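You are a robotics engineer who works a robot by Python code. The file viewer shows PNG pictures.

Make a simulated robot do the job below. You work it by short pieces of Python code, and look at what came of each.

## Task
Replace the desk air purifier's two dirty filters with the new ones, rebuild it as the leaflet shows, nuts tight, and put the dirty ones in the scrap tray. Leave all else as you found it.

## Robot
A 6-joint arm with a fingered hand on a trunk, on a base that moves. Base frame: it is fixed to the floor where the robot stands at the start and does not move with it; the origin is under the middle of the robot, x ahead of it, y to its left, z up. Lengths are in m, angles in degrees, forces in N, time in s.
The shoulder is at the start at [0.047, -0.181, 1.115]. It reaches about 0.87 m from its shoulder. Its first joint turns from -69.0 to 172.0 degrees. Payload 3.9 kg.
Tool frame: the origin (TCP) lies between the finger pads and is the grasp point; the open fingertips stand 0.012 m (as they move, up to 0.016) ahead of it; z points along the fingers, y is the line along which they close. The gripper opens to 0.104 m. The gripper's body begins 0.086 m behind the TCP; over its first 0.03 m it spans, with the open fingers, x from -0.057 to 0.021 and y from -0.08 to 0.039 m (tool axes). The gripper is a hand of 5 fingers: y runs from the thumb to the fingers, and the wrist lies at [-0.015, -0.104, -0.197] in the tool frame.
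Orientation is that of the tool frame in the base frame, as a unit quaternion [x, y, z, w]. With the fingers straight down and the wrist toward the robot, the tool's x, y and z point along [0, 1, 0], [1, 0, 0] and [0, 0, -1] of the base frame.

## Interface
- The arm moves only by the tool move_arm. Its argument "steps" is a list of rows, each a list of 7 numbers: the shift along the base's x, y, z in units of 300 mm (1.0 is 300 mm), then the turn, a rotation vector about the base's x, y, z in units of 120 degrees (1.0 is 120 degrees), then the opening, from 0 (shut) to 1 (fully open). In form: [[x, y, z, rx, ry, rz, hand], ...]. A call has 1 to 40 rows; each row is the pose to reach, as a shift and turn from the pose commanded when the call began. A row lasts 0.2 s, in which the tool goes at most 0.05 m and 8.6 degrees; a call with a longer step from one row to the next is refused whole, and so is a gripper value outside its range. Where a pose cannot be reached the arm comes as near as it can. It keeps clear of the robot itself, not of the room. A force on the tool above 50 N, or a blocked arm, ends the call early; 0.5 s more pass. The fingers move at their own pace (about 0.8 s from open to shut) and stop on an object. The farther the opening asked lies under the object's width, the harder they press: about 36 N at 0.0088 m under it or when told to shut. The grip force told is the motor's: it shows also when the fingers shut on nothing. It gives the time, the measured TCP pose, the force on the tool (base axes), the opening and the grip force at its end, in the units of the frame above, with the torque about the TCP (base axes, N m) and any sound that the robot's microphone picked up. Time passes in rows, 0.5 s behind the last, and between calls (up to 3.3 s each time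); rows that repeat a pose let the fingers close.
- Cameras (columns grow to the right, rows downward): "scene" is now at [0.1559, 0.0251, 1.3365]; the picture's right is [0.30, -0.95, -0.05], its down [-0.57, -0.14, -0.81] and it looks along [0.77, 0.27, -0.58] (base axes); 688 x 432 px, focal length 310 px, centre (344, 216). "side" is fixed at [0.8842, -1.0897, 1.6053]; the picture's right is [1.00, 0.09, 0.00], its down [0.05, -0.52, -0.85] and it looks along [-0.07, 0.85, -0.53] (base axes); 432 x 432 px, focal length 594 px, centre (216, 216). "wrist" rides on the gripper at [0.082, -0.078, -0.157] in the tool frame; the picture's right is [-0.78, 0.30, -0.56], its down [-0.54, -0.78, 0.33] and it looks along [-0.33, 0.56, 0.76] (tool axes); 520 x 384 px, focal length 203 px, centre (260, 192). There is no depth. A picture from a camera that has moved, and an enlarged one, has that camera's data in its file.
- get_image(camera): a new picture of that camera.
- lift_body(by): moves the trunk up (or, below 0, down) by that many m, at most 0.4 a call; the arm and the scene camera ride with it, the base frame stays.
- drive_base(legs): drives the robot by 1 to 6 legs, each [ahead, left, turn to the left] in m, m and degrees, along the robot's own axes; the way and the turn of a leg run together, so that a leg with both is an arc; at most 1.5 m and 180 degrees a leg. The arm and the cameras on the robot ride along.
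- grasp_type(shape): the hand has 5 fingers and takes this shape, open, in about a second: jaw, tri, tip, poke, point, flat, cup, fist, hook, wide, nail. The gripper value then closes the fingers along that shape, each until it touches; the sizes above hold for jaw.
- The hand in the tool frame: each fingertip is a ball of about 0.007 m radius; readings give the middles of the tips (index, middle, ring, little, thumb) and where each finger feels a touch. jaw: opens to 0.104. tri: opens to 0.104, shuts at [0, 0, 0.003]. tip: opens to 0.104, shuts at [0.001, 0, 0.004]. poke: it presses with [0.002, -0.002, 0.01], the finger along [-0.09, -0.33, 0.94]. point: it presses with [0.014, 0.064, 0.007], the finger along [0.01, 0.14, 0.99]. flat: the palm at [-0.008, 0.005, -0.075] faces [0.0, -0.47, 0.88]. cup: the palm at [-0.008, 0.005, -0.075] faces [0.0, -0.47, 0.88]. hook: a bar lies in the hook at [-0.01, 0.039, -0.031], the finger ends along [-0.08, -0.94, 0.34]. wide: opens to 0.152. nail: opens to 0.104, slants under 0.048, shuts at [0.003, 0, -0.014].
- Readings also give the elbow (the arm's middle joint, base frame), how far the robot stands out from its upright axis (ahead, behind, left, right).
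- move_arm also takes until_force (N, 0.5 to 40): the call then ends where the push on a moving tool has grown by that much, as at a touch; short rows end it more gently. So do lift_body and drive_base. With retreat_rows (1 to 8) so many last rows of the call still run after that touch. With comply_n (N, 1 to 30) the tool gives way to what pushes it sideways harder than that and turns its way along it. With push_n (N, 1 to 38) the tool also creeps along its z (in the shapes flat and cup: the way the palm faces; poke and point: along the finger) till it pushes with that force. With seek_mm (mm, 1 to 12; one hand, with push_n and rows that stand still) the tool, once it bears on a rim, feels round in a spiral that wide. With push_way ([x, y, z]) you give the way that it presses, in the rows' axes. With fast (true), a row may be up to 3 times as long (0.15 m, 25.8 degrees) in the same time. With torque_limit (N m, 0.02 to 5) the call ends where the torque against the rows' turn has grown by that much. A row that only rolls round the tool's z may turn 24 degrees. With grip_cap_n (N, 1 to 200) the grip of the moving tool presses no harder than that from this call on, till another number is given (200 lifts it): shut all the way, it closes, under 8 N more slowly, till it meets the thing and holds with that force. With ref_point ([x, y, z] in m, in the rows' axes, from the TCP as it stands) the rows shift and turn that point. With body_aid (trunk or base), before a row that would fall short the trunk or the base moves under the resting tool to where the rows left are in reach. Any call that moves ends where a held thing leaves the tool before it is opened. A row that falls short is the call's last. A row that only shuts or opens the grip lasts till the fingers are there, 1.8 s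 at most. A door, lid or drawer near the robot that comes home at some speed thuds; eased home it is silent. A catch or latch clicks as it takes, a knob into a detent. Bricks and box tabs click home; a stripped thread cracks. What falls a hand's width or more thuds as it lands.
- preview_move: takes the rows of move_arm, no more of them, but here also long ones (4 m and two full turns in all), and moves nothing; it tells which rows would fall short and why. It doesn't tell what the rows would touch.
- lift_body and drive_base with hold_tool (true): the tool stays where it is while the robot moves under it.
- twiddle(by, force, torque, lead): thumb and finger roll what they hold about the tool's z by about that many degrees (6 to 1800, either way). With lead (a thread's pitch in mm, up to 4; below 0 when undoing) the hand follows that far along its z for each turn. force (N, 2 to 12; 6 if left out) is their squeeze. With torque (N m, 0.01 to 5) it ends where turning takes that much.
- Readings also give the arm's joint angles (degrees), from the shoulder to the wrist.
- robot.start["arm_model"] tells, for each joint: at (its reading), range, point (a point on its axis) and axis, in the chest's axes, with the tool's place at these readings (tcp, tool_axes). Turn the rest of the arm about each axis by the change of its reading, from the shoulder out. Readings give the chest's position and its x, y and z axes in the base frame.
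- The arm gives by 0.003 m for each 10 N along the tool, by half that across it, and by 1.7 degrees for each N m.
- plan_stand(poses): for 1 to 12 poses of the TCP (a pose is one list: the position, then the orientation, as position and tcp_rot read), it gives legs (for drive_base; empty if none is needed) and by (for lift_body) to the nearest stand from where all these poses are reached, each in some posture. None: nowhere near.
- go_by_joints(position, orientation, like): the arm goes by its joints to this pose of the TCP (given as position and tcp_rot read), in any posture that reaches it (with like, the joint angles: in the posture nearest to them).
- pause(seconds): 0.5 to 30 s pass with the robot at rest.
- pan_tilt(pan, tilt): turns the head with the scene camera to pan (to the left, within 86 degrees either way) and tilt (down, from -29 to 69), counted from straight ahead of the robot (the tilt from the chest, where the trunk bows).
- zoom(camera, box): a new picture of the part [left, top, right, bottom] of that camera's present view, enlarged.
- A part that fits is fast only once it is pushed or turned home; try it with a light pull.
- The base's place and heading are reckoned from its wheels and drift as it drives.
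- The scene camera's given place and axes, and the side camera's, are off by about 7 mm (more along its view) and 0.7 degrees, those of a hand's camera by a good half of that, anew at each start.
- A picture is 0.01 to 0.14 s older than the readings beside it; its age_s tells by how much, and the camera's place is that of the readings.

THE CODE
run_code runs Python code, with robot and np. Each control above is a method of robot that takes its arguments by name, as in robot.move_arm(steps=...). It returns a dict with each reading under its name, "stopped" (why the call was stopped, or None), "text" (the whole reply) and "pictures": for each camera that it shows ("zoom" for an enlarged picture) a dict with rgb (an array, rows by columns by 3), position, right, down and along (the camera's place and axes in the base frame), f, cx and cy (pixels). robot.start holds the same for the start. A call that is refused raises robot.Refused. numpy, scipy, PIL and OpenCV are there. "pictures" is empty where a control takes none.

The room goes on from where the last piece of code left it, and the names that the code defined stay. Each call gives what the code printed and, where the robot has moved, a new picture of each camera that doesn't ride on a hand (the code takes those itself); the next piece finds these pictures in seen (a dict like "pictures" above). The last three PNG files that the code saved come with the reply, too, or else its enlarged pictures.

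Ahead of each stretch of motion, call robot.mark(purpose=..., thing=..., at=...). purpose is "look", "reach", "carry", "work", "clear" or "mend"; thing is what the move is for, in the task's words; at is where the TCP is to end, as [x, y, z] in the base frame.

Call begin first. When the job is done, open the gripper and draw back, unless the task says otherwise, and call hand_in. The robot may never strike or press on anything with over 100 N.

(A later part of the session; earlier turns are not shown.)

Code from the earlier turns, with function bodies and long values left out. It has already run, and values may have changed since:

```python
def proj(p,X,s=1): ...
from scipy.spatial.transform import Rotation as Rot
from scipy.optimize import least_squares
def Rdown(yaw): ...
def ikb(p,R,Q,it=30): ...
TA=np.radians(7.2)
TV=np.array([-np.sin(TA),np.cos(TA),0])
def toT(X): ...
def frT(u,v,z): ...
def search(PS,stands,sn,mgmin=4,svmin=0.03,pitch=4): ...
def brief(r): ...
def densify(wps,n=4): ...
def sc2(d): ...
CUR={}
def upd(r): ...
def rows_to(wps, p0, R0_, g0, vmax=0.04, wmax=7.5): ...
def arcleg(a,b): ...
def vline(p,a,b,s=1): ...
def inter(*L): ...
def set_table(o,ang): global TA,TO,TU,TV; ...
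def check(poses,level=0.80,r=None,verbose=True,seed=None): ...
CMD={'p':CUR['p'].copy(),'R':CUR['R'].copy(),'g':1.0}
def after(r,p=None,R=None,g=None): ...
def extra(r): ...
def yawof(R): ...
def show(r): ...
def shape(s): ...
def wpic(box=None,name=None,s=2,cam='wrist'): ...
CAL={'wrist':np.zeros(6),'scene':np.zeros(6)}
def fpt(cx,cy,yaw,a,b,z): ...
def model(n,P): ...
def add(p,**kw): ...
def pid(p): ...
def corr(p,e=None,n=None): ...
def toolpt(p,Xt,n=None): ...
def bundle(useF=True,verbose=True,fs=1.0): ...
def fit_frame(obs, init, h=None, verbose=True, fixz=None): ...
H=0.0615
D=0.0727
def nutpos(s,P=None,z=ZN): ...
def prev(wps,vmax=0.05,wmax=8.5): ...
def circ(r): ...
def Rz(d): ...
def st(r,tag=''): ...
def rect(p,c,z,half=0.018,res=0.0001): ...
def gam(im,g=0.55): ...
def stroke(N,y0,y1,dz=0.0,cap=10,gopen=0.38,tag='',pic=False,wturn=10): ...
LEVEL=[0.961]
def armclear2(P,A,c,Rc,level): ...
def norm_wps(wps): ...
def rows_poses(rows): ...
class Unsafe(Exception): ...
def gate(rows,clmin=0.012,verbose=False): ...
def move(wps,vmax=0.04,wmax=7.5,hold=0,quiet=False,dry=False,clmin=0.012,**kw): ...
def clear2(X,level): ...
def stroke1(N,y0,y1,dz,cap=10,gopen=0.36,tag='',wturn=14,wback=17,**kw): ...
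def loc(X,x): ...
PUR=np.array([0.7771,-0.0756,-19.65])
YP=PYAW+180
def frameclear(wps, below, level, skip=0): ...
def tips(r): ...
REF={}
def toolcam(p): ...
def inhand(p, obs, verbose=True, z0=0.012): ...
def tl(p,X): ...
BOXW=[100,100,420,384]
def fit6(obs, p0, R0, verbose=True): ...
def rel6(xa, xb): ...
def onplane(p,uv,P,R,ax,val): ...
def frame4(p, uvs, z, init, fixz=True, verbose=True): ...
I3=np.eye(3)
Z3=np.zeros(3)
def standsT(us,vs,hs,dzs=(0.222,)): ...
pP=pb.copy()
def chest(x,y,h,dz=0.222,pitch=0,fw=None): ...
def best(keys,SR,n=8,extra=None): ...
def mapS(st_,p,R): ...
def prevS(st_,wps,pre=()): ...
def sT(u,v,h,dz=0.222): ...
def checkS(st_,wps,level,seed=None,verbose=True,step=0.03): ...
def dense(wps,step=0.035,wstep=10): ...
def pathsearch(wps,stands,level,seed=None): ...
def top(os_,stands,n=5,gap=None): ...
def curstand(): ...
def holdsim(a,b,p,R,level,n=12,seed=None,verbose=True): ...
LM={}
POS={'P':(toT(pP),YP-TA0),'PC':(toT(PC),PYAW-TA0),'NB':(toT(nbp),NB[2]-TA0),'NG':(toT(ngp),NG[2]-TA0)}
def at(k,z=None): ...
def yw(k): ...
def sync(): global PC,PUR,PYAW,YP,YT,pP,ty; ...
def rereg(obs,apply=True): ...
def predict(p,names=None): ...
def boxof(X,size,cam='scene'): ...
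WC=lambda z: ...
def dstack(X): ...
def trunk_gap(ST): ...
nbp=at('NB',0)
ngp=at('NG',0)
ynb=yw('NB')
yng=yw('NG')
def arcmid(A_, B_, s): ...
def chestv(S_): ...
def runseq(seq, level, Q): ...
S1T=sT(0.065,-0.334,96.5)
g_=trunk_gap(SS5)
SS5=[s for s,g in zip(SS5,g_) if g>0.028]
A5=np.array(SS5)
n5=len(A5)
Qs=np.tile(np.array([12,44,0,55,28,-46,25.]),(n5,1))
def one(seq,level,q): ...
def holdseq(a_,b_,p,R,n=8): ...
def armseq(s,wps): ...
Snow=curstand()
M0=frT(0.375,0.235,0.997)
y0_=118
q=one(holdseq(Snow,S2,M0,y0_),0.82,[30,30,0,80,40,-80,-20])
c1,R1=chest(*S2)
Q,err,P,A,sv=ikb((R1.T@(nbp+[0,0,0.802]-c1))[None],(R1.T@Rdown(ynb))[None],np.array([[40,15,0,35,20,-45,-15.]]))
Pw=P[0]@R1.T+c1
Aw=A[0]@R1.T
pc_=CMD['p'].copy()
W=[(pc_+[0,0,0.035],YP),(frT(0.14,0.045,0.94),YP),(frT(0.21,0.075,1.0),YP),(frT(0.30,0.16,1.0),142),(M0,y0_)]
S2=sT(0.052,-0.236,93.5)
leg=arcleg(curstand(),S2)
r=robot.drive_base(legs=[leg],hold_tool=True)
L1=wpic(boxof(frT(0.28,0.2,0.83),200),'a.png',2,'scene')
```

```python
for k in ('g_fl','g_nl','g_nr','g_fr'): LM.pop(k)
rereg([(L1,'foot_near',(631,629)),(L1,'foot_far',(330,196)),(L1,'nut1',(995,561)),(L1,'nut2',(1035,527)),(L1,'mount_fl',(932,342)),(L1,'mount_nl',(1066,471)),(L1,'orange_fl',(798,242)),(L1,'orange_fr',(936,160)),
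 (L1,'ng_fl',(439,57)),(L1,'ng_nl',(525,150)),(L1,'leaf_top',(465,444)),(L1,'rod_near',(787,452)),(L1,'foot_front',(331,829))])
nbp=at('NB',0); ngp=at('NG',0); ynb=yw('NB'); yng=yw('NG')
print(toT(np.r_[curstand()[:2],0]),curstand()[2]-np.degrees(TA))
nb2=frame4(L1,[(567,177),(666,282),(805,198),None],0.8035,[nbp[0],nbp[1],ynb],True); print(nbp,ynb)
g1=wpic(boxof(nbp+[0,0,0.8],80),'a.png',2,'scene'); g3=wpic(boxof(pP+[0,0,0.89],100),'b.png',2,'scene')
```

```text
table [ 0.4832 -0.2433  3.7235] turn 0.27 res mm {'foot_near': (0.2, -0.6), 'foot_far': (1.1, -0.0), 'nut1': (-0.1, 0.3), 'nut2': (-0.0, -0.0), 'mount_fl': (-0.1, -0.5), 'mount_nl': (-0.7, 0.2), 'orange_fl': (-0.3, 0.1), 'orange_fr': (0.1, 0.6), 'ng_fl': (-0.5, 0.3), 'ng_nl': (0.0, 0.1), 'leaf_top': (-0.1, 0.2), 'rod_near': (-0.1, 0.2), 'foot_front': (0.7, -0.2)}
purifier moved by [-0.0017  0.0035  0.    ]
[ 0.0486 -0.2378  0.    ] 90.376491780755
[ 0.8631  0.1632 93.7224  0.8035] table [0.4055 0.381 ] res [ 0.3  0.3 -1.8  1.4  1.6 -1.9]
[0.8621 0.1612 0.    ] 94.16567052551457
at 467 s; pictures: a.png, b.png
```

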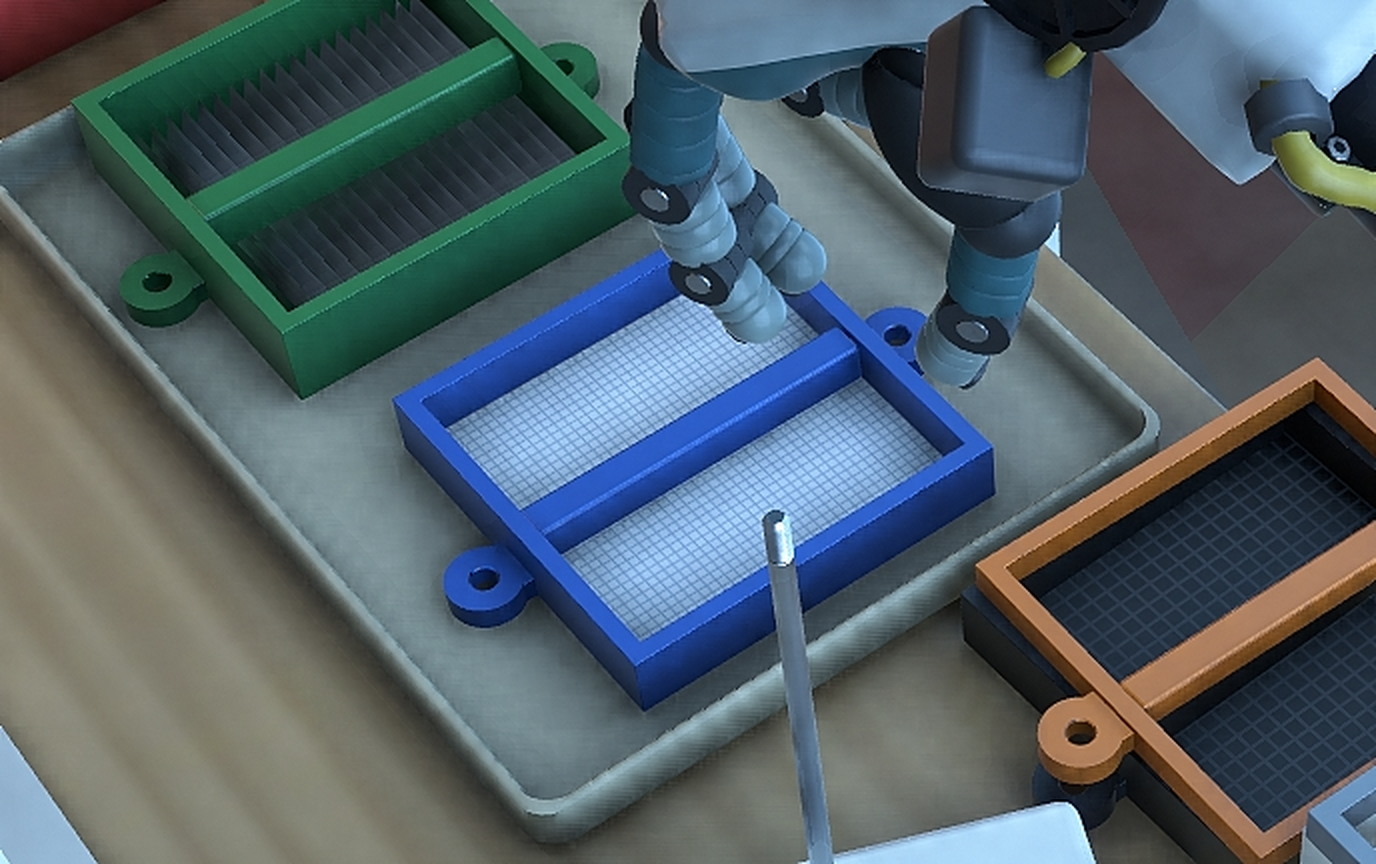

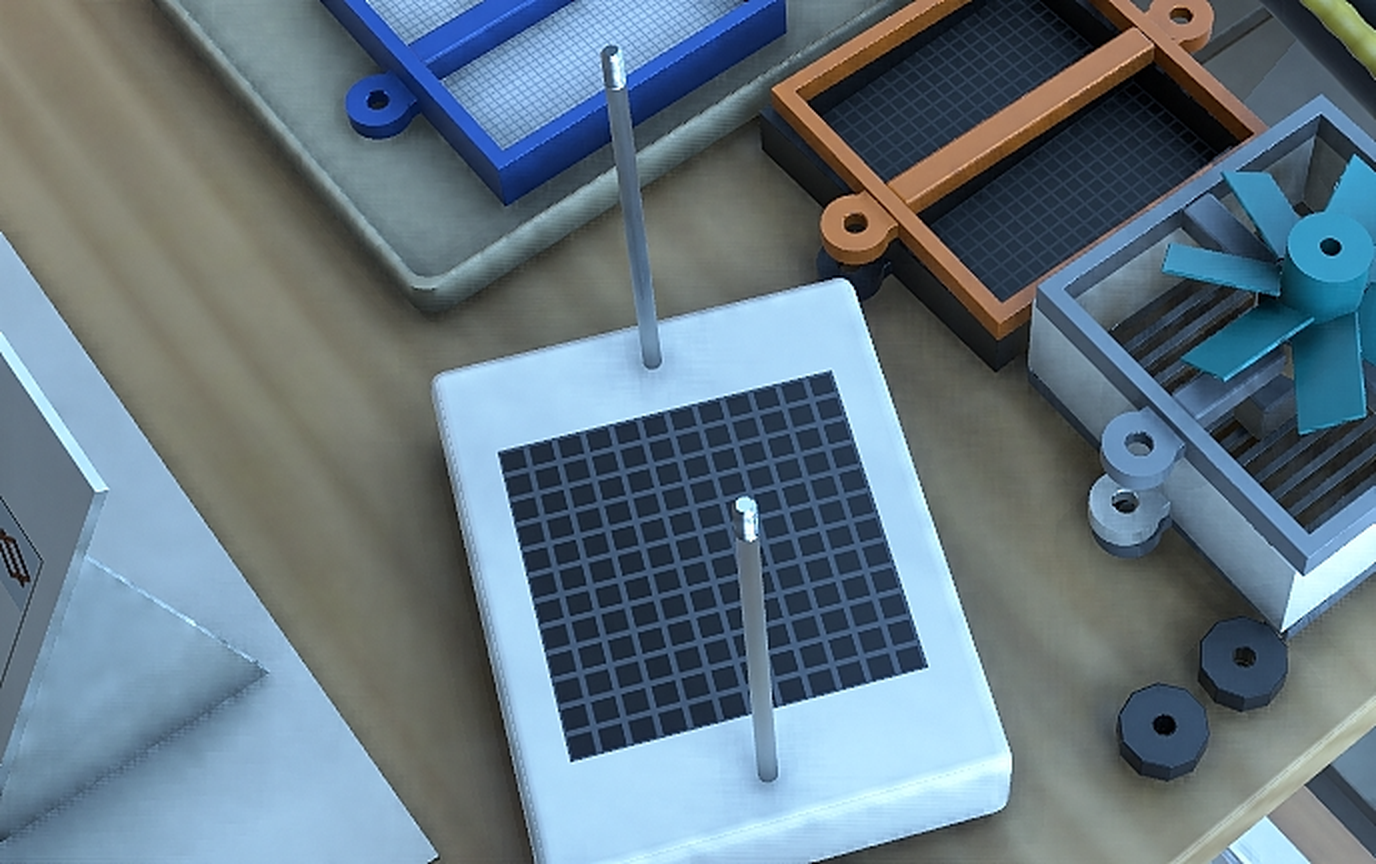

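```python
for nm,uv,z in [('rod_far',(611,51),0.9755),('grid_fl',(498,452),0.819),('grid_fr',(832,371),0.819),('grid_nr',(928,668),0.819),('grid_nl',(571,762),0.819),('foot_rf',(653,363),0.819),('foot_rn',(768,773),0.819)]:
    LM[nm]=toT(onplane(g3,uv,Z3,I3,2,z)); print(nm,LM[nm].round(4))
print(toT(onplane(g3,(745,503),Z3,I3,2,0.9755)).round(4))
nb2=frame4(g1,[(393,399),(639,667),(992,447),None],0.8035,[nbp[0],nbp[1],ynb],False)
nb2=frame4(g1,[(393,399),(639,667),(992,447),None],0.804,[nbp[0],nbp[1],ynb],True)
ynb=nb2[2]; nbp=np.r_[nb2[:2],0]+Rdown(ynb)[:,0]*(-0.0015)
W=[(frT(0.405,0.355,0.94),ynb+4),(nbp+[0,0,0.87],ynb),(nbp+[0,0,0.825],ynb)]
print(check([(nbp+[0,0,0.801],ynb)],0.819,seed=[43,12,0,29,21,-37,-19]))
if move(W,dry=True):
    r=move(W,vmax=0.03,hold=1); tips(r)
    a=wpic(BOXW,'a.png',2); b=wpic(boxof(frT(0.35,0.27,0.93),110),'b.png',2,'scene'); c=wpic([160,130,280,250],'c.png',2,'side')
```

```text
rod_far [0.3323 0.2158 0.9755]
grid_fl [0.276  0.2194 0.819 ]
grid_fr [0.3746 0.1772 0.819 ]
grid_nr [0.3322 0.0787 0.819 ]
grid_nl [0.2338 0.1209 0.819 ]
foot_rf [0.3325 0.2154 0.819 ]
foot_rn [0.2756 0.0824 0.819 ]
[0.2756 0.0826 0.9755]
[ 0.8619  0.1623 93.9184  0.8051] table [0.4043 0.3801] res [ 0.5  1.7 -1.6 -1.   1.2 -0.6]
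[ 0.8623  0.1631 93.9236  0.804 ] table [0.4047 0.3809] res [ 0.9  1.9 -1.6 -1.2  0.8 -0.5]
[0.406 0.381 0.801] [ 43.  13.   0.  28.  22. -36. -19.] elT [0.3  0.02 1.13] err 0.000 cl 0.019 mg 26 sv 0.027
(np.float64(4.198110124217975e-16), np.float64(0.018995454074504897), np.float64(25.663488717241275), np.float64(0.026751173845513926))
True err 0.0000 cl 0.030 mg 34.6 sv 0.053 | every row is in reach 8 rows
t 469.2 p [0.8629 0.1612 0.8254] yaw 94.0 z-axis [ 0.  0. -1.] F [0.0, 0.1, 1.0] T [-0.03, 0.01, -0.04] w 0.0303 gf 0.1 q [37.2, 13.1, 0.0, 43.4, 18.4, -45.0, -13.2]
    fingertips: [[0.0074, 0.0222, 0.0038], [-0.0081, 0.0207, 0.0029], [-0.0243, -0.0066, -0.0553], [-0.0356, -0.0084, -0.0612], [-0.0001, -0.0219, 0.0028]]
    joints allow a turn about the tool's z of: [60.0, -20.0]
   tips [[0.0074, 0.0222, 0.0038], [-0.0081, 0.0207, 0.0029], [-0.0243, -0.0066, -0.0553], [-0.0001, -0.0219, 0.0028]] [] F [0.0, 0.1, 1.0] w 0.0303 gf 0.1 p [0.8629 0.1612 0.8254]
at 469 s; pictures: scene, side, a.png, b.png, c.png
```

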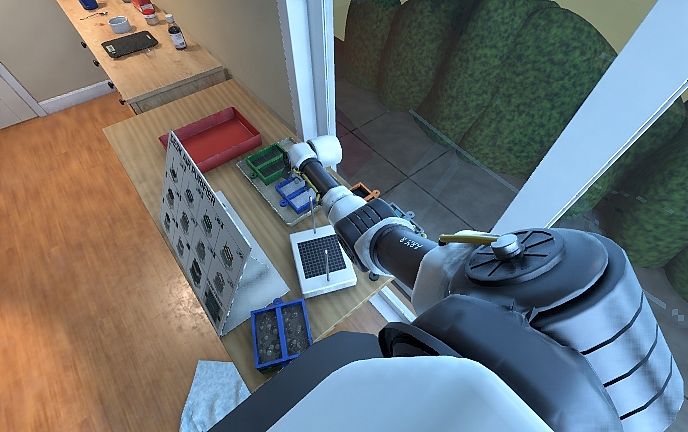

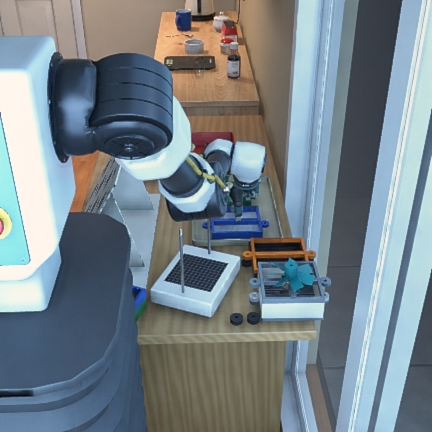

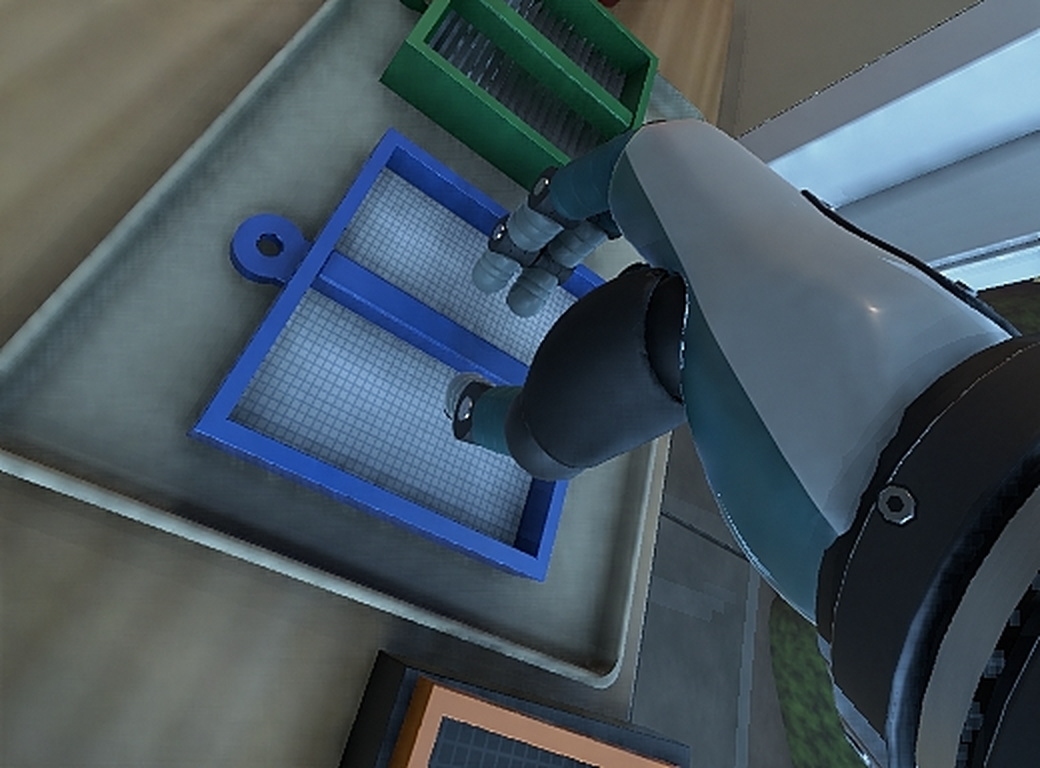

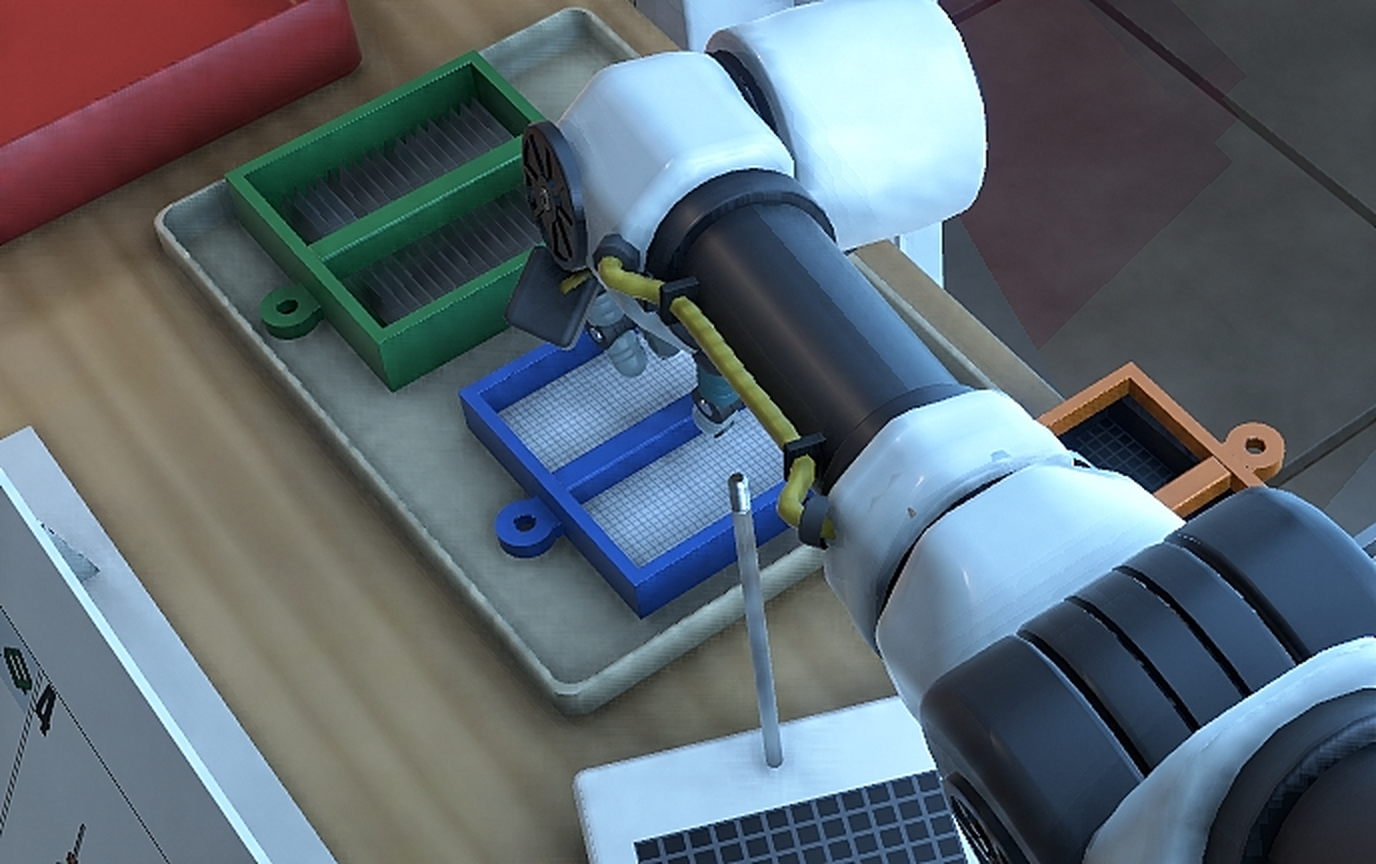

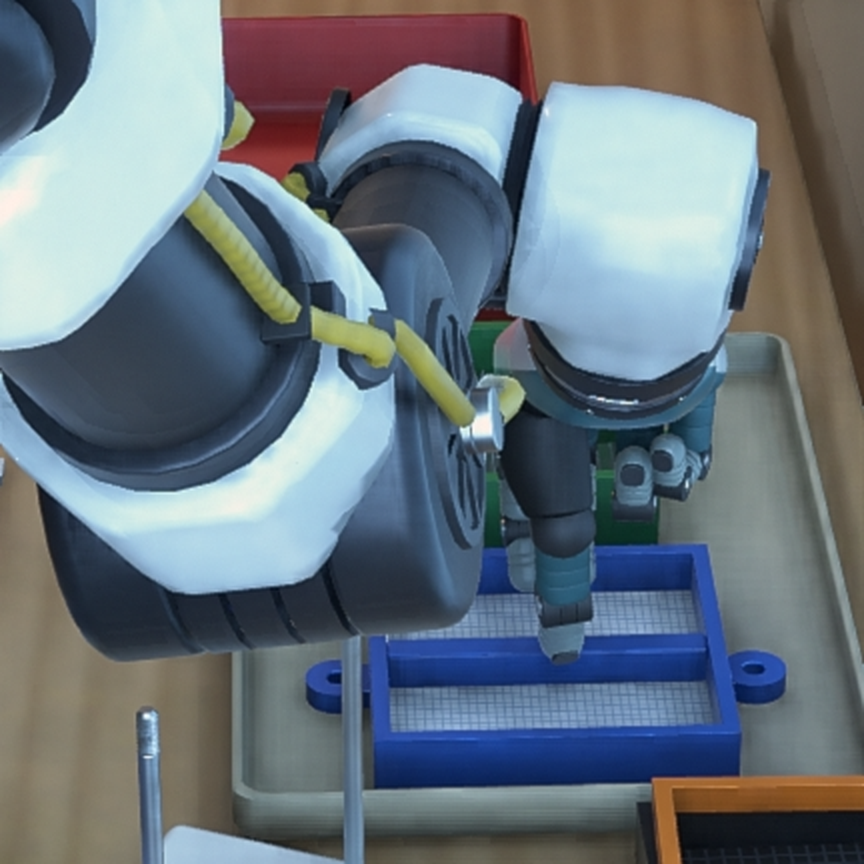

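```python
def wfit(p,uvs,z0=0.0,verbose=True):
    # level frame in tool axes from a wrist picture: x,y,z (mm) and yaw about tool z
    C=[(H,H),(H,-H),(-H,-H),(-H,H)]; cam=toolcam(p)
    def f(x):
        Rr=Rot.from_rotvec([0,0,x[3]]).as_matrix()
        return np.concatenate([proj(cam,x[:3]+Rr@np.array([c[0],c[1],0]),2)-np.array(uv) for c,uv in zip(C,uvs) if uv is not None])
    s=least_squares(f,[0,0,z0,0],x_scale=[.001]*3+[.01])
    if verbose: print('tool mm',(s.x[:3]*1000).round(1),'deg %.1f'%np.degrees(s.x[3]),'res',s.fun.round(1))
    return s.x
wfit(REF['blue_on'],[(425,108),(223,436),(601,595)]); wfit(REF['green_on'],[(419,109),(214,449),(599,607)]); wfit(REF['black_on'],[(419,107),(209,437),(593,594)])
xh=wfit(a,[(390,127),(193,432),(546,581)],0.02)
print(CUR['p']+CUR['R']@xh[:3],nbp)
_gate0=gate
SVMIN=[0.028]
def gate(rows,clmin=0.012,verbose=False):
    c0=check([(CMD['p'],CMD['R'])],LEVEL[0],verbose=False)
    e,cl,mg,sv=check(rows_poses(rows),LEVEL[0],verbose=verbose)
    t=robot.preview_move(steps=rows)['text']
    ok=e<1.5e-3 and cl>min(clmin,c0[1]-0.001) and mg>min(2.5,c0[2]-0.3) and sv>min(SVMIN[0],c0[3]-0.002) and 'every row is in reach' in t
    return ok,'err %.4f cl %.3f mg %.1f sv %.3f | %s'%(e,cl,mg,sv,t.split('\n')[0])
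```

```text
tool mm [-2.   0.4 -3.5] deg -0.1 res [-1.7 -1.5  1.9 -0.2 -1.   1.6]
tool mm [-1.2 -2.9 -4.7] deg -0.3 res [-0.6 -0.   0.3 -0.3  0.1  0.4]
tool mm [ 0.4 -0.6 -2.7] deg -0.2 res [-3.6 -1.8  3.1 -1.1 -1.   3. ]
tool mm [ 3.3  0.7 18.1] deg 0.0 res [-0.9 -0.2  0.6 -0.4  0.   0.7]
[0.8596 0.1616 0.8073] [0.8638 0.1632 0.    ]
at 469 s; pictures: none, as the robot has not moved
```

```python
SVMIN[0]=0.022
pn=np.array([0.8592,0.1625,0])
r=move([(pn+[0,0,0.814],ynb,0.28),(pn+[0,0,0.8035],ynb,0.28)],vmax=0.005,until_force=2.5,quiet=True); tips(r)
pz=CMD['p'].copy()
if r['stopped']: pz[2]+=0.001
r=move([(pz,ynb,0.0)],hold=3,grip_cap_n=16); tips(r)
a=wpic(BOXW,'a.png',2); b=wpic(boxof(frT(0.35,0.27,0.93),110),'b.png',2,'scene')
```

```text
tips [[0.0074, 0.0222, 0.0038], [-0.0081, 0.0207, 0.0029], [-0.0243, -0.0066, -0.0553], [-0.0001, -0.0219, 0.0028]] [] F [-1.4, 0.1, 0.1] w 0.0303 gf 0.1 p [0.8596 0.1605 0.8031]
t 473.5 p [0.8598 0.1607 0.8033] yaw 94.0 z-axis [ 0.  0. -1.] F [0.7, -0.4, 0.5] T [0.01, 0.0, 0.0] w 0.0062 gf 15.7 q [39.5, 12.2, 0.0, 35.7, 19.1, -39.7, -15.3]
    mean force: [0.03, 0.13, 0.1]
    fingertips: [[0.0086, 0.0076, 0.0037], [-0.008, 0.0076, 0.0027], [-0.0248, -0.0074, -0.061], [-0.0363, -0.008, -0.0675], [-0.0006, -0.0147, 0.0026]]
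    touch: [[0.0091, 0.0034, 0.0036], [-0.0084, 0.004, 0.0031], -, -, [0.0002, -0.0091, 0.0024]]
    joints allow a turn about the tool's z of: [50.0, -10.0]
   tips [[0.0086, 0.0076, 0.0037], [-0.008, 0.0076, 0.0027], [-0.0248, -0.0074, -0.061], [-0.0006, -0.0147, 0.0026]] ['touch: [[0.0091, 0.0034, 0.0036], [-0.0084, 0.004, 0.0031], -, -, [0.0002, -0.0091, 0.0024]]'] F [0.03, 0.13, 0.1] w 0.0062 gf 15.7 p [0.8598 0.1607 0.8033]
at 474 s; pictures: scene, side, a.png, b.png
```

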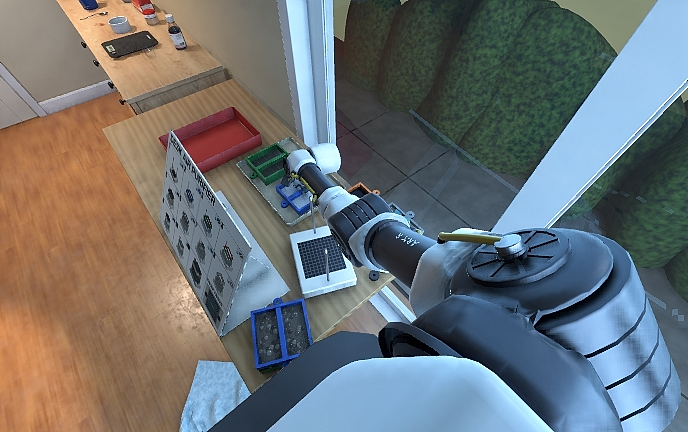

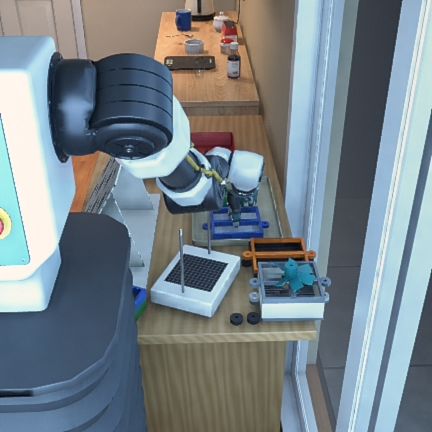

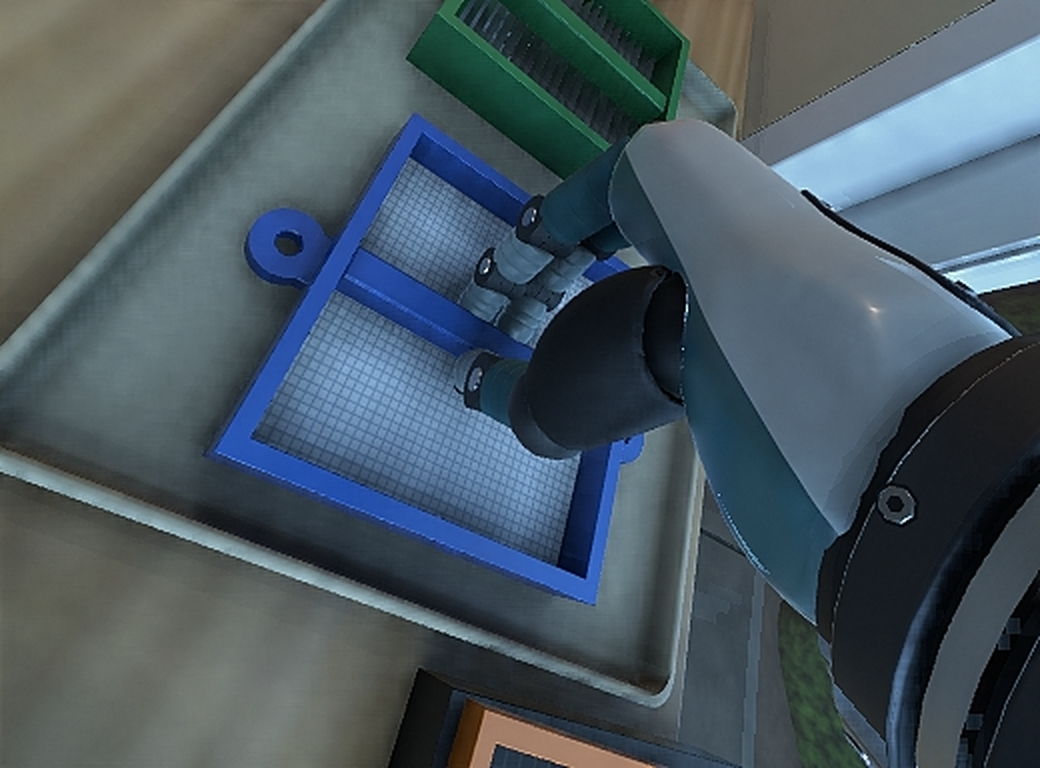

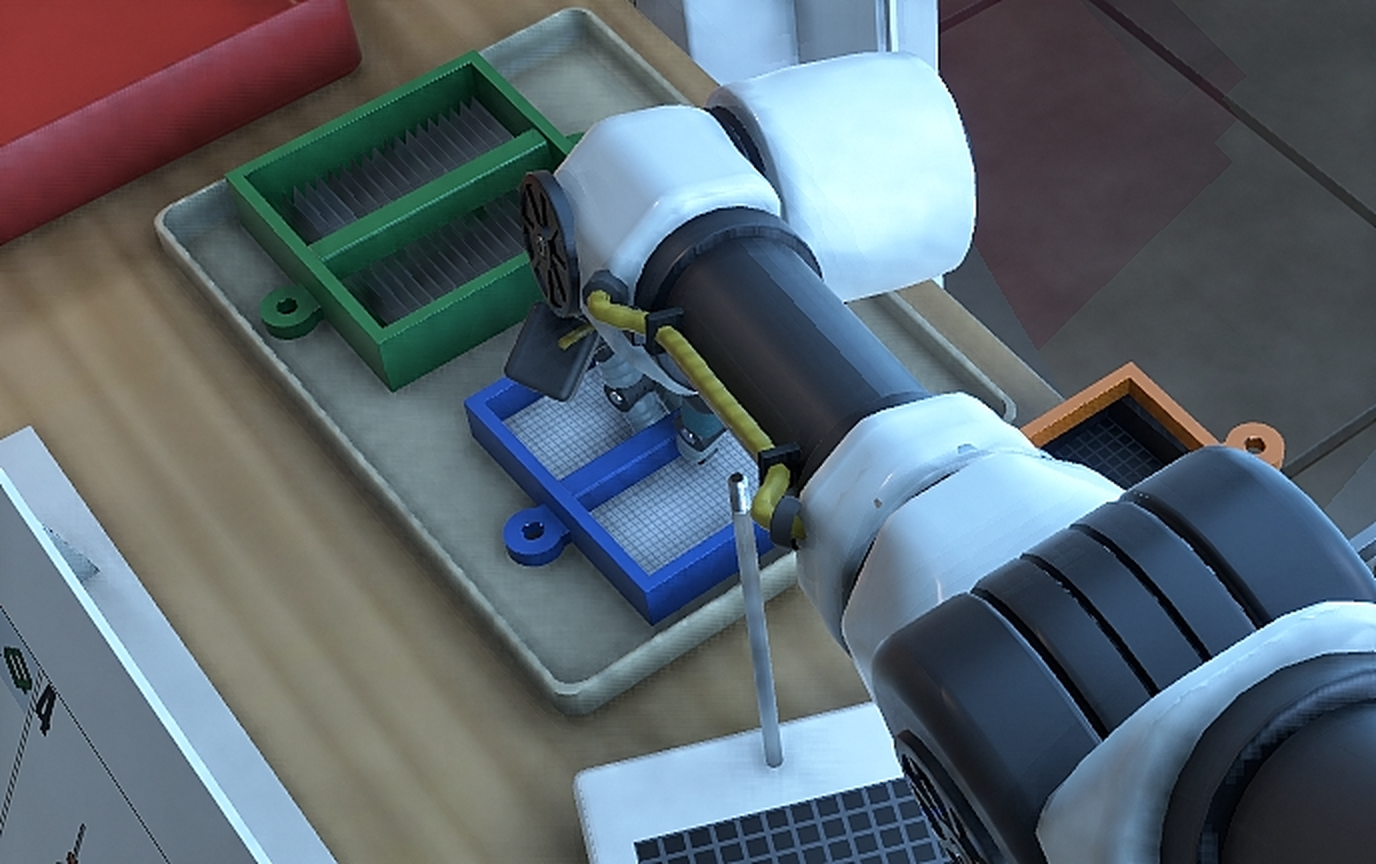

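```python
xi=wfit(a,[(415,113),(213,452),(596,604)])
POS['mid']=((LM['rod_far']+LM['rod_near']+LM['foot_rf']+LM['foot_rn'])/4*np.array([1,1,0]),POS['P'][1])
dd=LM['foot_rf']-LM['foot_rn']; POS['mid']=(POS['mid'][0],np.degrees(np.arctan2(dd[1],dd[0]))+90); print(POS['mid'],POS['P'])
def over(xi):
    y=yw('mid')+np.degrees(xi[3]); return at('mid',0)-Rdown(y)@np.r_[xi[:2],0],y
ph,yh=over(xi); print(ph,yh,pP,YP)
robot.mark(purpose='carry',thing='new blue filter',at=[ph[0],ph[1],0.837])
W=[(pn+[0,0,0.86],ynb),(frT(0.405,0.365,0.96),ynb+5),(frT(0.395,0.31,1.004),110),(frT(0.345,0.205,1.008),140),(ph+[0,0,1.006],yh)]
print(frameclear(W,0.019,0.819))
if move(W,vmax=0.03,wmax=6,dry=True):
    r=move(W,vmax=0.03,wmax=6,hold=1); tips(r)
    a=wpic(BOXW,'a.png',2); HBU=boxof(pP+[0,0,0.93],110); b=wpic(HBU,'b.png',2,'scene')
```

```text
tool mm [-1.2 -2.8 -2.4] deg -0.8 res [-0.8 -0.6  0.9 -0.2 -0.4  0.8]
(array([0.3039, 0.1487, 0.    ]), np.float64(156.8088021353999)) (array([0.3038, 0.1477, 0.    ]), np.float64(156.75))
[ 0.7738 -0.0752  0.    ] 159.74522883626742 [ 0.7768 -0.0761  0.    ] 160.473508219245
0.011126435219041908
True err 0.0000 cl 0.032 mg 21.0 sv 0.060 | every row is in reach 18 rows
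t 478.2 p [ 0.7733 -0.0763  1.007 ] yaw 159.6 z-axis [-0.003  0.    -1.   ] F [0.5, 0.6, -0.7] T [0.02, 0.0, -0.02] w 0.0056 gf 16.3 q [4.4, 40.7, 0.0, 124.0, 71.2, -89.4, -34.9]
    fingertips: [[0.009, 0.0075, 0.0039], [-0.0092, 0.0074, 0.0039], [-0.0252, -0.0047, -0.0658], [-0.0369, -0.0054, -0.0708], [-0.0006, -0.0147, 0.0026]]
    touch: [[0.0088, 0.0033, 0.0031], [-0.0099, 0.0038, 0.0021], -, -, [0.0003, -0.0088, 0.0023]]
    joints allow a turn about the tool's z of: [70.0, -30.0]
   tips [[0.009, 0.0075, 0.0039], [-0.0092, 0.0074, 0.0039], [-0.0252, -0.0047, -0.0658], [-0.0006, -0.0147, 0.0026]] ['touch: [[0.0088, 0.0033, 0.0031], [-0.0099, 0.0038, 0.0021], -, -, [0.0003, -0.0088, 0.0023]]'] F [0.5, 0.6, -0.7] w 0.0056 gf 16.3 p [ 0.7733 -0.0763  1.007 ]
at 478 s; pictures: scene, side, a.png, b.png
```

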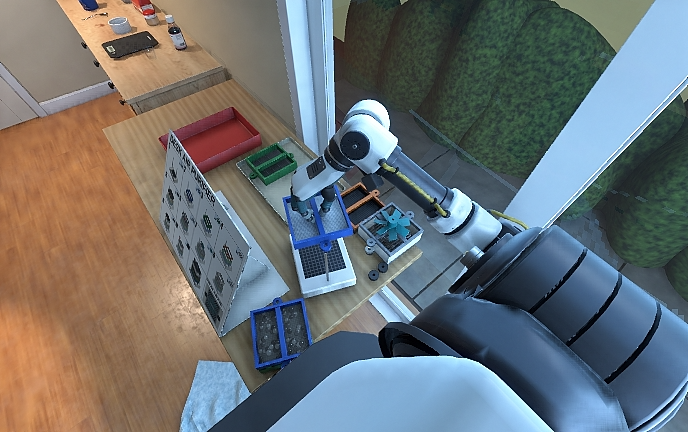

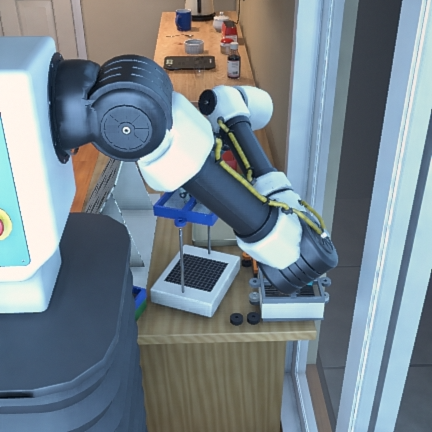

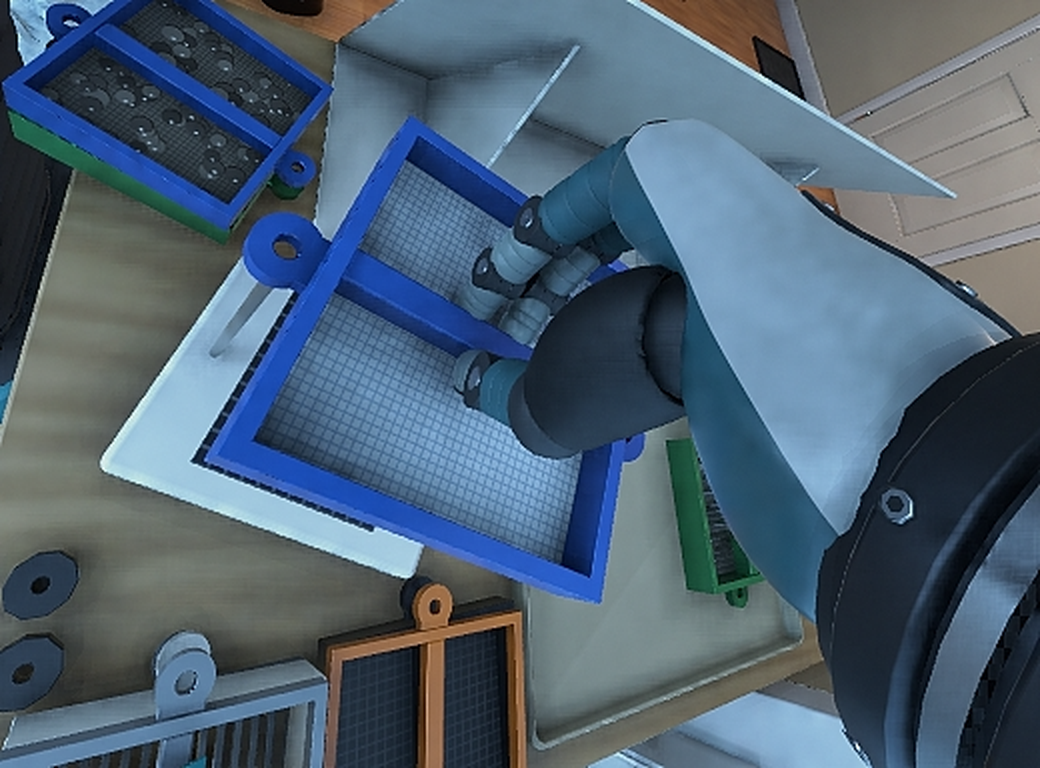

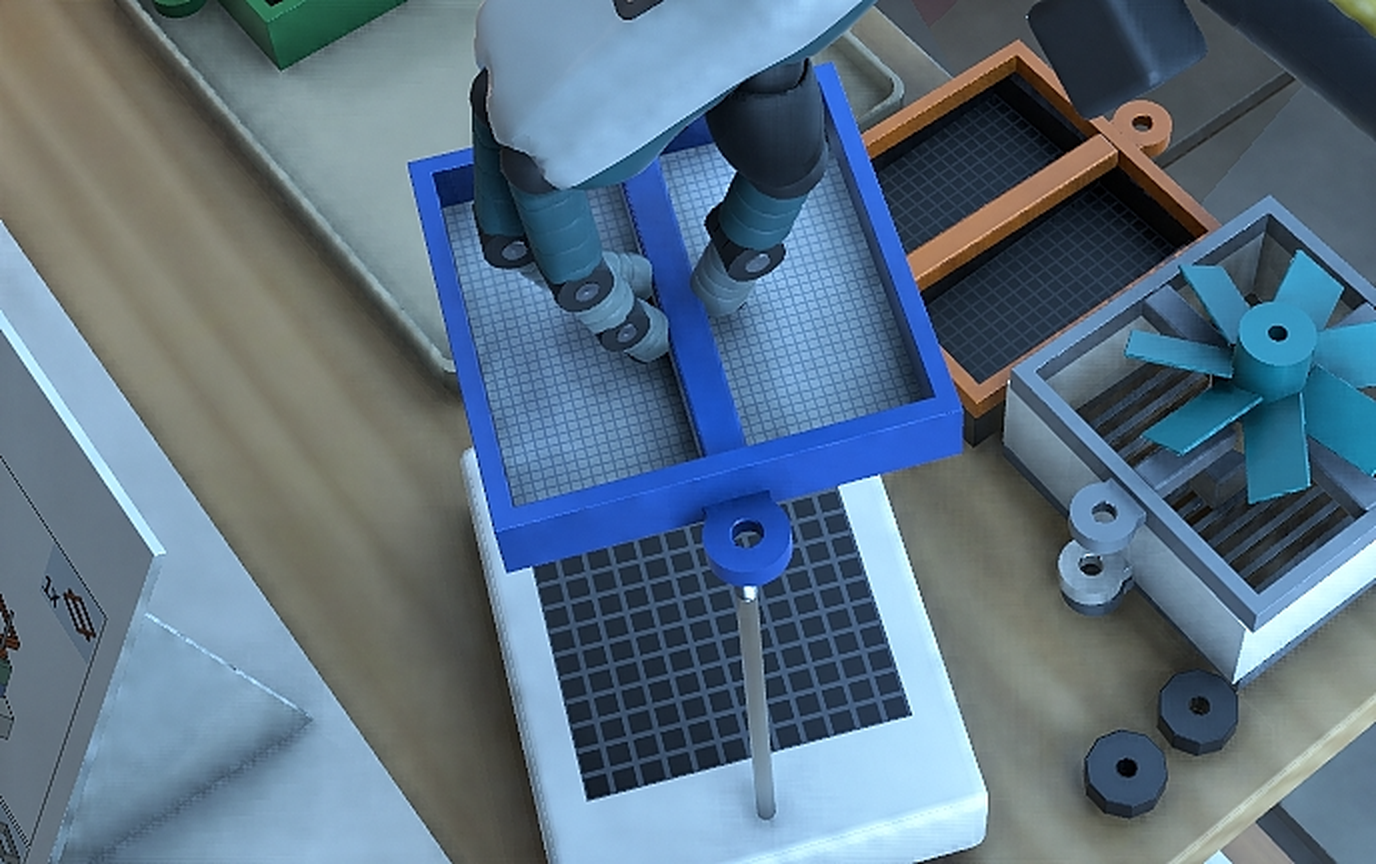

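```python
c=wpic([145,180,225,260],'c.png',2,'side'); a2=wpic([150,150,250,250],'a.png',2)
```

```text
at 478 s; pictures: c.png, a.png
```

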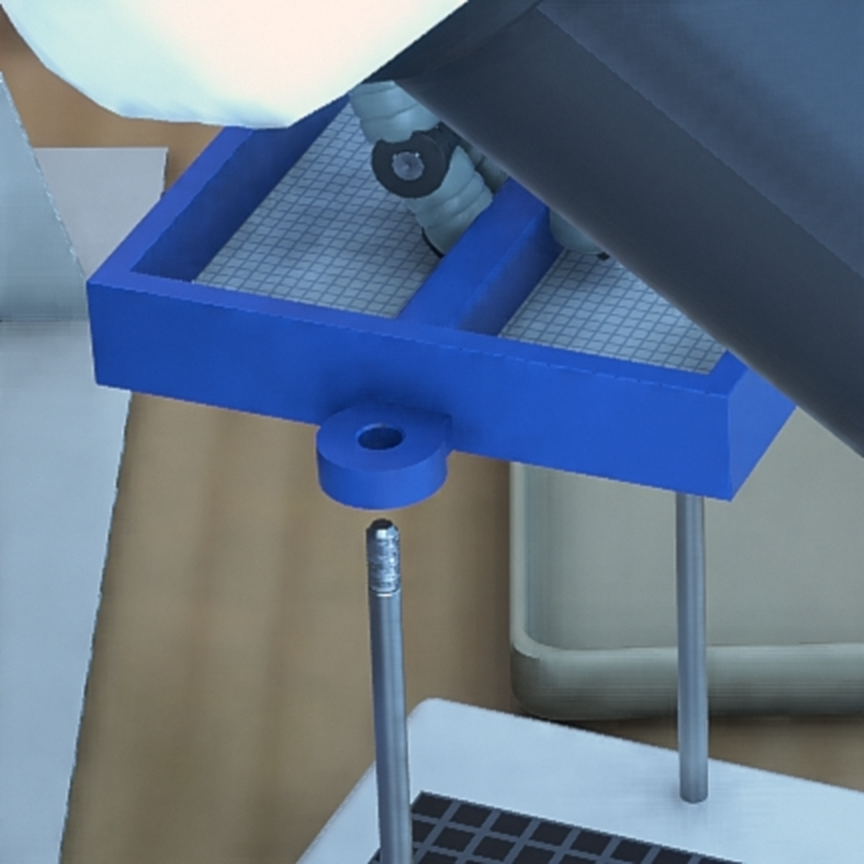

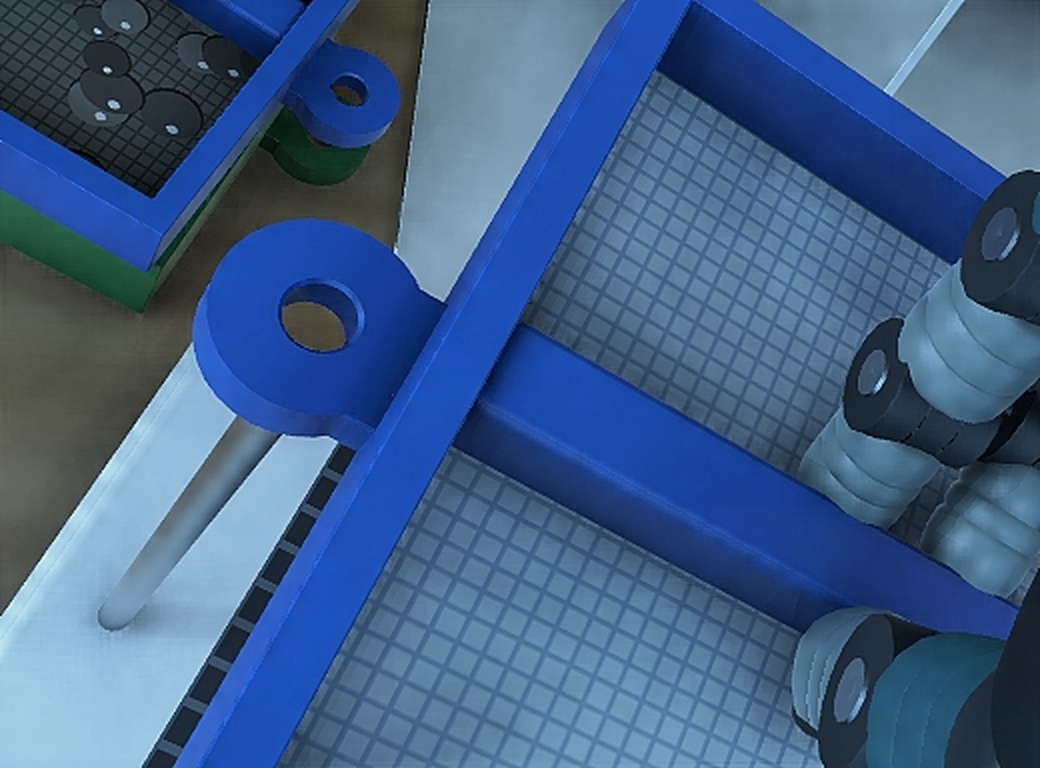

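```python
for s_ in ('near','far'):
    ft=LM['foot_rn' if s_=='near' else 'foot_rf']; LM['rod_'+s_]=np.r_[ft[:2],0.9755]; LM['thr_'+s_]=np.r_[ft[:2],0.962]
SIG={'scene':(0.002,0.25),'wrist':(0.002,0.35),'side':(0.015,1.0)}
def nuis(c,n,piv):
    Rn=Rot.from_rotvec(n[3:]).as_matrix(); q=dict(c); q['position']=piv+Rn@(c['position']-piv)+n[:3]
    for k in ('right','down','along'): q[k]=Rn@c[k]
    return q
def joint(pobs,lobs,t,z0=0.0,verbose=True,tilt=2.0):
    # pobs: (pic,(x,y,z),(u,v)) on the held part; lobs: (pic,landmark,(u,v)); t: depth of the ear's underside
    cams=sorted({o[0]['cam'] for o in pobs+lobs}); piv=at('mid',0.95); Pt,Rt=CUR['p'].copy(),CUR['R'].copy(); CC={id(o[0]):corr(o[0]) for o in pobs+lobs}
    def pose(x): return Pt+Rt@x[:3],Rt@Rot.from_rotvec(x[3:6]).as_matrix()
    def f(x):
        p,R=pose(x); out=[]
        for pic,X,uv in [(o[0],p+R@np.array(o[1],float),o[2]) for o in pobs]+[(o[0],frT(*LM[o[1]]),o[2]) for o in lobs]:
            i=cams.index(pic['cam']); c=nuis(CC[id(pic)],x[6+6*i:12+6*i],piv)
            mm=np.linalg.norm(X-c['position'])/c['f']/2*1000
            out.append((proj(c,X,2)-np.array(uv))*mm/np.hypot(0.25,mm*1.2))
        for i,k in enumerate(cams): out+=[x[6+6*i:9+6*i]/SIG[k][0],np.degrees(x[9+6*i:12+6*i])/SIG[k][1]]
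        out.append(np.degrees(x[3:5])/tilt)
        return np.concatenate(out)
    x0=np.zeros(6+6*len(cams)); x0[2]=z0
    s=least_squares(f,x0,x_scale=([.001]*3+[.01]*3)*(1+len(cams)),loss='soft_l1'); p,R=pose(s.x)
    hn,hf=p+R@np.array([D,0,t]),p+R@np.array([-D,0,t]); rn,rf=frT(*LM['rod_near']),frT(*LM['rod_far'])
    d=(rn+rf-hn-hf)/2; a1=np.arctan2(*(rf-rn)[1::-1]); a2=np.arctan2(*(hf-hn)[1::-1]); dyaw=np.degrees(a1-a2)
    if verbose:
        n=len(pobs)+len(lobs); print('res',s.fun[:2*n].reshape(-1,2).round(1).tolist())
        print('in hand mm',(s.x[:3]*1000).round(1),'deg',np.degrees(s.x[3:6]).round(1),'world tilt',np.degrees(R[:2,2]).round(1))
        print('rod-hole near',((rn-hn)*1000).round(1),'far',((rf-hf)*1000).round(1),'shift',(d*1000).round(1),'yaw %.2f'%dyaw)
    return d,dyaw,R
tb=0.0215
d,dyaw,Rp=joint([(b,(H,H,0),(497,530)),(b,(H,-H,0),(962,407)),(b,(-H,-H,0),(834,63)),(b,(-H,H,0),(408,163)),(b,(H,H,tb),(506,571)),(b,(H,-H,tb),(961,453)),(b,(D,0,tb-0.008),(747,533)),
  (a,(H,H,0),(411,116)),(a,(H,-H,0),(213,453)),(a,(-H,-H,0),(601,603)),(a2,(D,0,tb-0.008),(322,315)),
  (c,(H,H,0),(87,281)),(c,(H,H,tb),(96,384)),(c,(H,-H,0),(728,395)),(c,(H,-H,tb),(731,500)),(c,(D,0,tb-0.008),(380,436))],
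 [(b,'grid_nl',(587,800)),(b,'grid_nr',(912,715)),(b,'foot_rn',(766,812)),(b,'thr_near',(749,597)),(a,'grid_nr',(192,461)),(a,'grid_fr',(374,531)),(a2,'foot_rn',(112,616)),
  (c,'rod_near',(382,524)),(c,'thr_near',(384,592)),(c,'foot_rf',(693,797)),(c,'grid_fl',(420,793))],tb)
```

```text
Traceback (most recent call last):
  File "code142", line 31, in <module>
    d,dyaw,Rp=joint([(b,(H,H,0),(497,530)),(b,(H,-H,0),(962,407)),(b,(-H,-H,0),(834,63)),(b,(-H,H,0),(408,163)),(b,(H,H,tb),(506,571)),(b,(H,-H,tb),(961,453)),(b,(D,0,tb-0.008),(747,533)),
              ~~~~~^^^^^^^^^^^^^^^^^^^^^^^^^^^^^^^^^^^^^^^^^^^^^^^^^^^^^^^^^^^^^^^^^^^^^^^^^^^^^^^^^^^^^^^^^^^^^^^^^^^^^^^^^^^^^^^^^^^^^^^^^^^^^^^^^^^^^^^^^^^^^^^^^^^^^^^^^^^^^^^^^^^^^^^^^
  File "code142", line 10, in joint
    cams=sorted({o[0]['cam'] for o in pobs+lobs}); piv=at('mid',0.95); Pt,Rt=CUR['p'].copy(),CUR['R'].copy(); CC={id(o[0]):corr(o[0]) for o in pobs+lobs}
                                                                                                                           ~~~~^^^^^^
  File "code36", line 5, in corr
    e=CAL[p['cam']] if e is None else e
      ~~~^^^^^^^^^^
KeyError: 'side'
at 478 s; pictures: none, as the robot has not moved
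```

```python
CAL['side']=np.zeros(6); SIG['side']=(0.04,4.0)
PO=[(b,(H,H,0),(497,530)),(b,(H,-H,0),(962,407)),(b,(-H,-H,0),(834,63)),(b,(-H,H,0),(408,163)),(b,(H,H,tb),(506,571)),(b,(H,-H,tb),(961,453)),(b,(D,0,tb-0.008),(747,533)),
  (a,(H,H,0),(411,116)),(a,(H,-H,0),(213,453)),(a,(-H,-H,0),(601,603)),(a2,(D,0,tb-0.008),(322,315)),
  (c,(H,H,0),(87,281)),(c,(H,H,tb),(96,384)),(c,(H,-H,0),(728,395)),(c,(H,-H,tb),(731,500)),(c,(D,0,tb-0.008),(380,436))]
LO=[(b,'grid_nl',(587,800)),(b,'grid_nr',(912,715)),(b,'foot_rn',(766,812)),(b,'thr_near',(749,597)),(a,'grid_nr',(192,461)),(a,'grid_fr',(374,531)),(a2,'foot_rn',(112,616)),
  (c,'rod_near',(382,524)),(c,'thr_near',(384,592)),(c,'foot_rf',(693,797)),(c,'grid_fl',(420,793))]
d,dyaw,Rp=joint(PO,LO,tb)
joint([o for o in PO if o[0] is not c],[o for o in LO if o[0] is not c],tb);
```

```text
res [[-1.2, 0.3], [0.1, 1.6], [-0.4, -0.2], [0.9, -0.6], [0.9, 0.4], [0.2, -0.2], [-0.3, -0.7], [-0.4, -0.3], [2.1, 0.4], [-0.6, 0.1], [-0.2, -0.3], [-0.4, 0.3], [0.2, -0.1], [-0.1, 0.2], [0.3, 0.1], [0.2, -0.7], [0.4, 1.1], [-0.4, 0.6], [0.3, -0.4], [-0.3, -2.2], [-1.4, 0.5], [-0.7, 0.7], [0.9, -0.2], [-0.3, 1.4], [0.1, -1.2], [-0.3, 0.1], [0.3, -0.0]]
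in hand mm [-2.5 -3.2 -1.8] deg [ 1.5 -0.2 -1.1] world tilt [ 1.3 -0.3]
rod-hole near [ -0.8   0.6 -11.6] far [ -0.6  -0.2 -12. ] shift [ -0.7   0.2 -11.8] yaw -0.17
res [[-1.1, 0.3], [0.1, 1.6], [-0.5, -0.3], [0.8, -0.7], [1.0, 0.4], [0.2, -0.2], [-0.3, -0.7], [-0.4, -0.3], [2.1, 0.5], [-0.6, 0.1], [-0.2, -0.3], [0.4, 1.1], [-0.5, 0.7], [0.2, -0.3], [-0.4, -1.6], [-1.4, 0.4], [-0.8, 0.6], [0.9, -0.2]]
in hand mm [-2.7 -3.2 -2.1] deg [ 1.4 -0.1 -1.1] world tilt [ 1.2 -0.3]
rod-hole near [ -0.9   0.5 -11.9] far [ -0.7  -0.4 -12.2] shift [ -0.8   0.1 -12.1] yaw -0.20
at 478 s; pictures: none, as the robot has not moved
```

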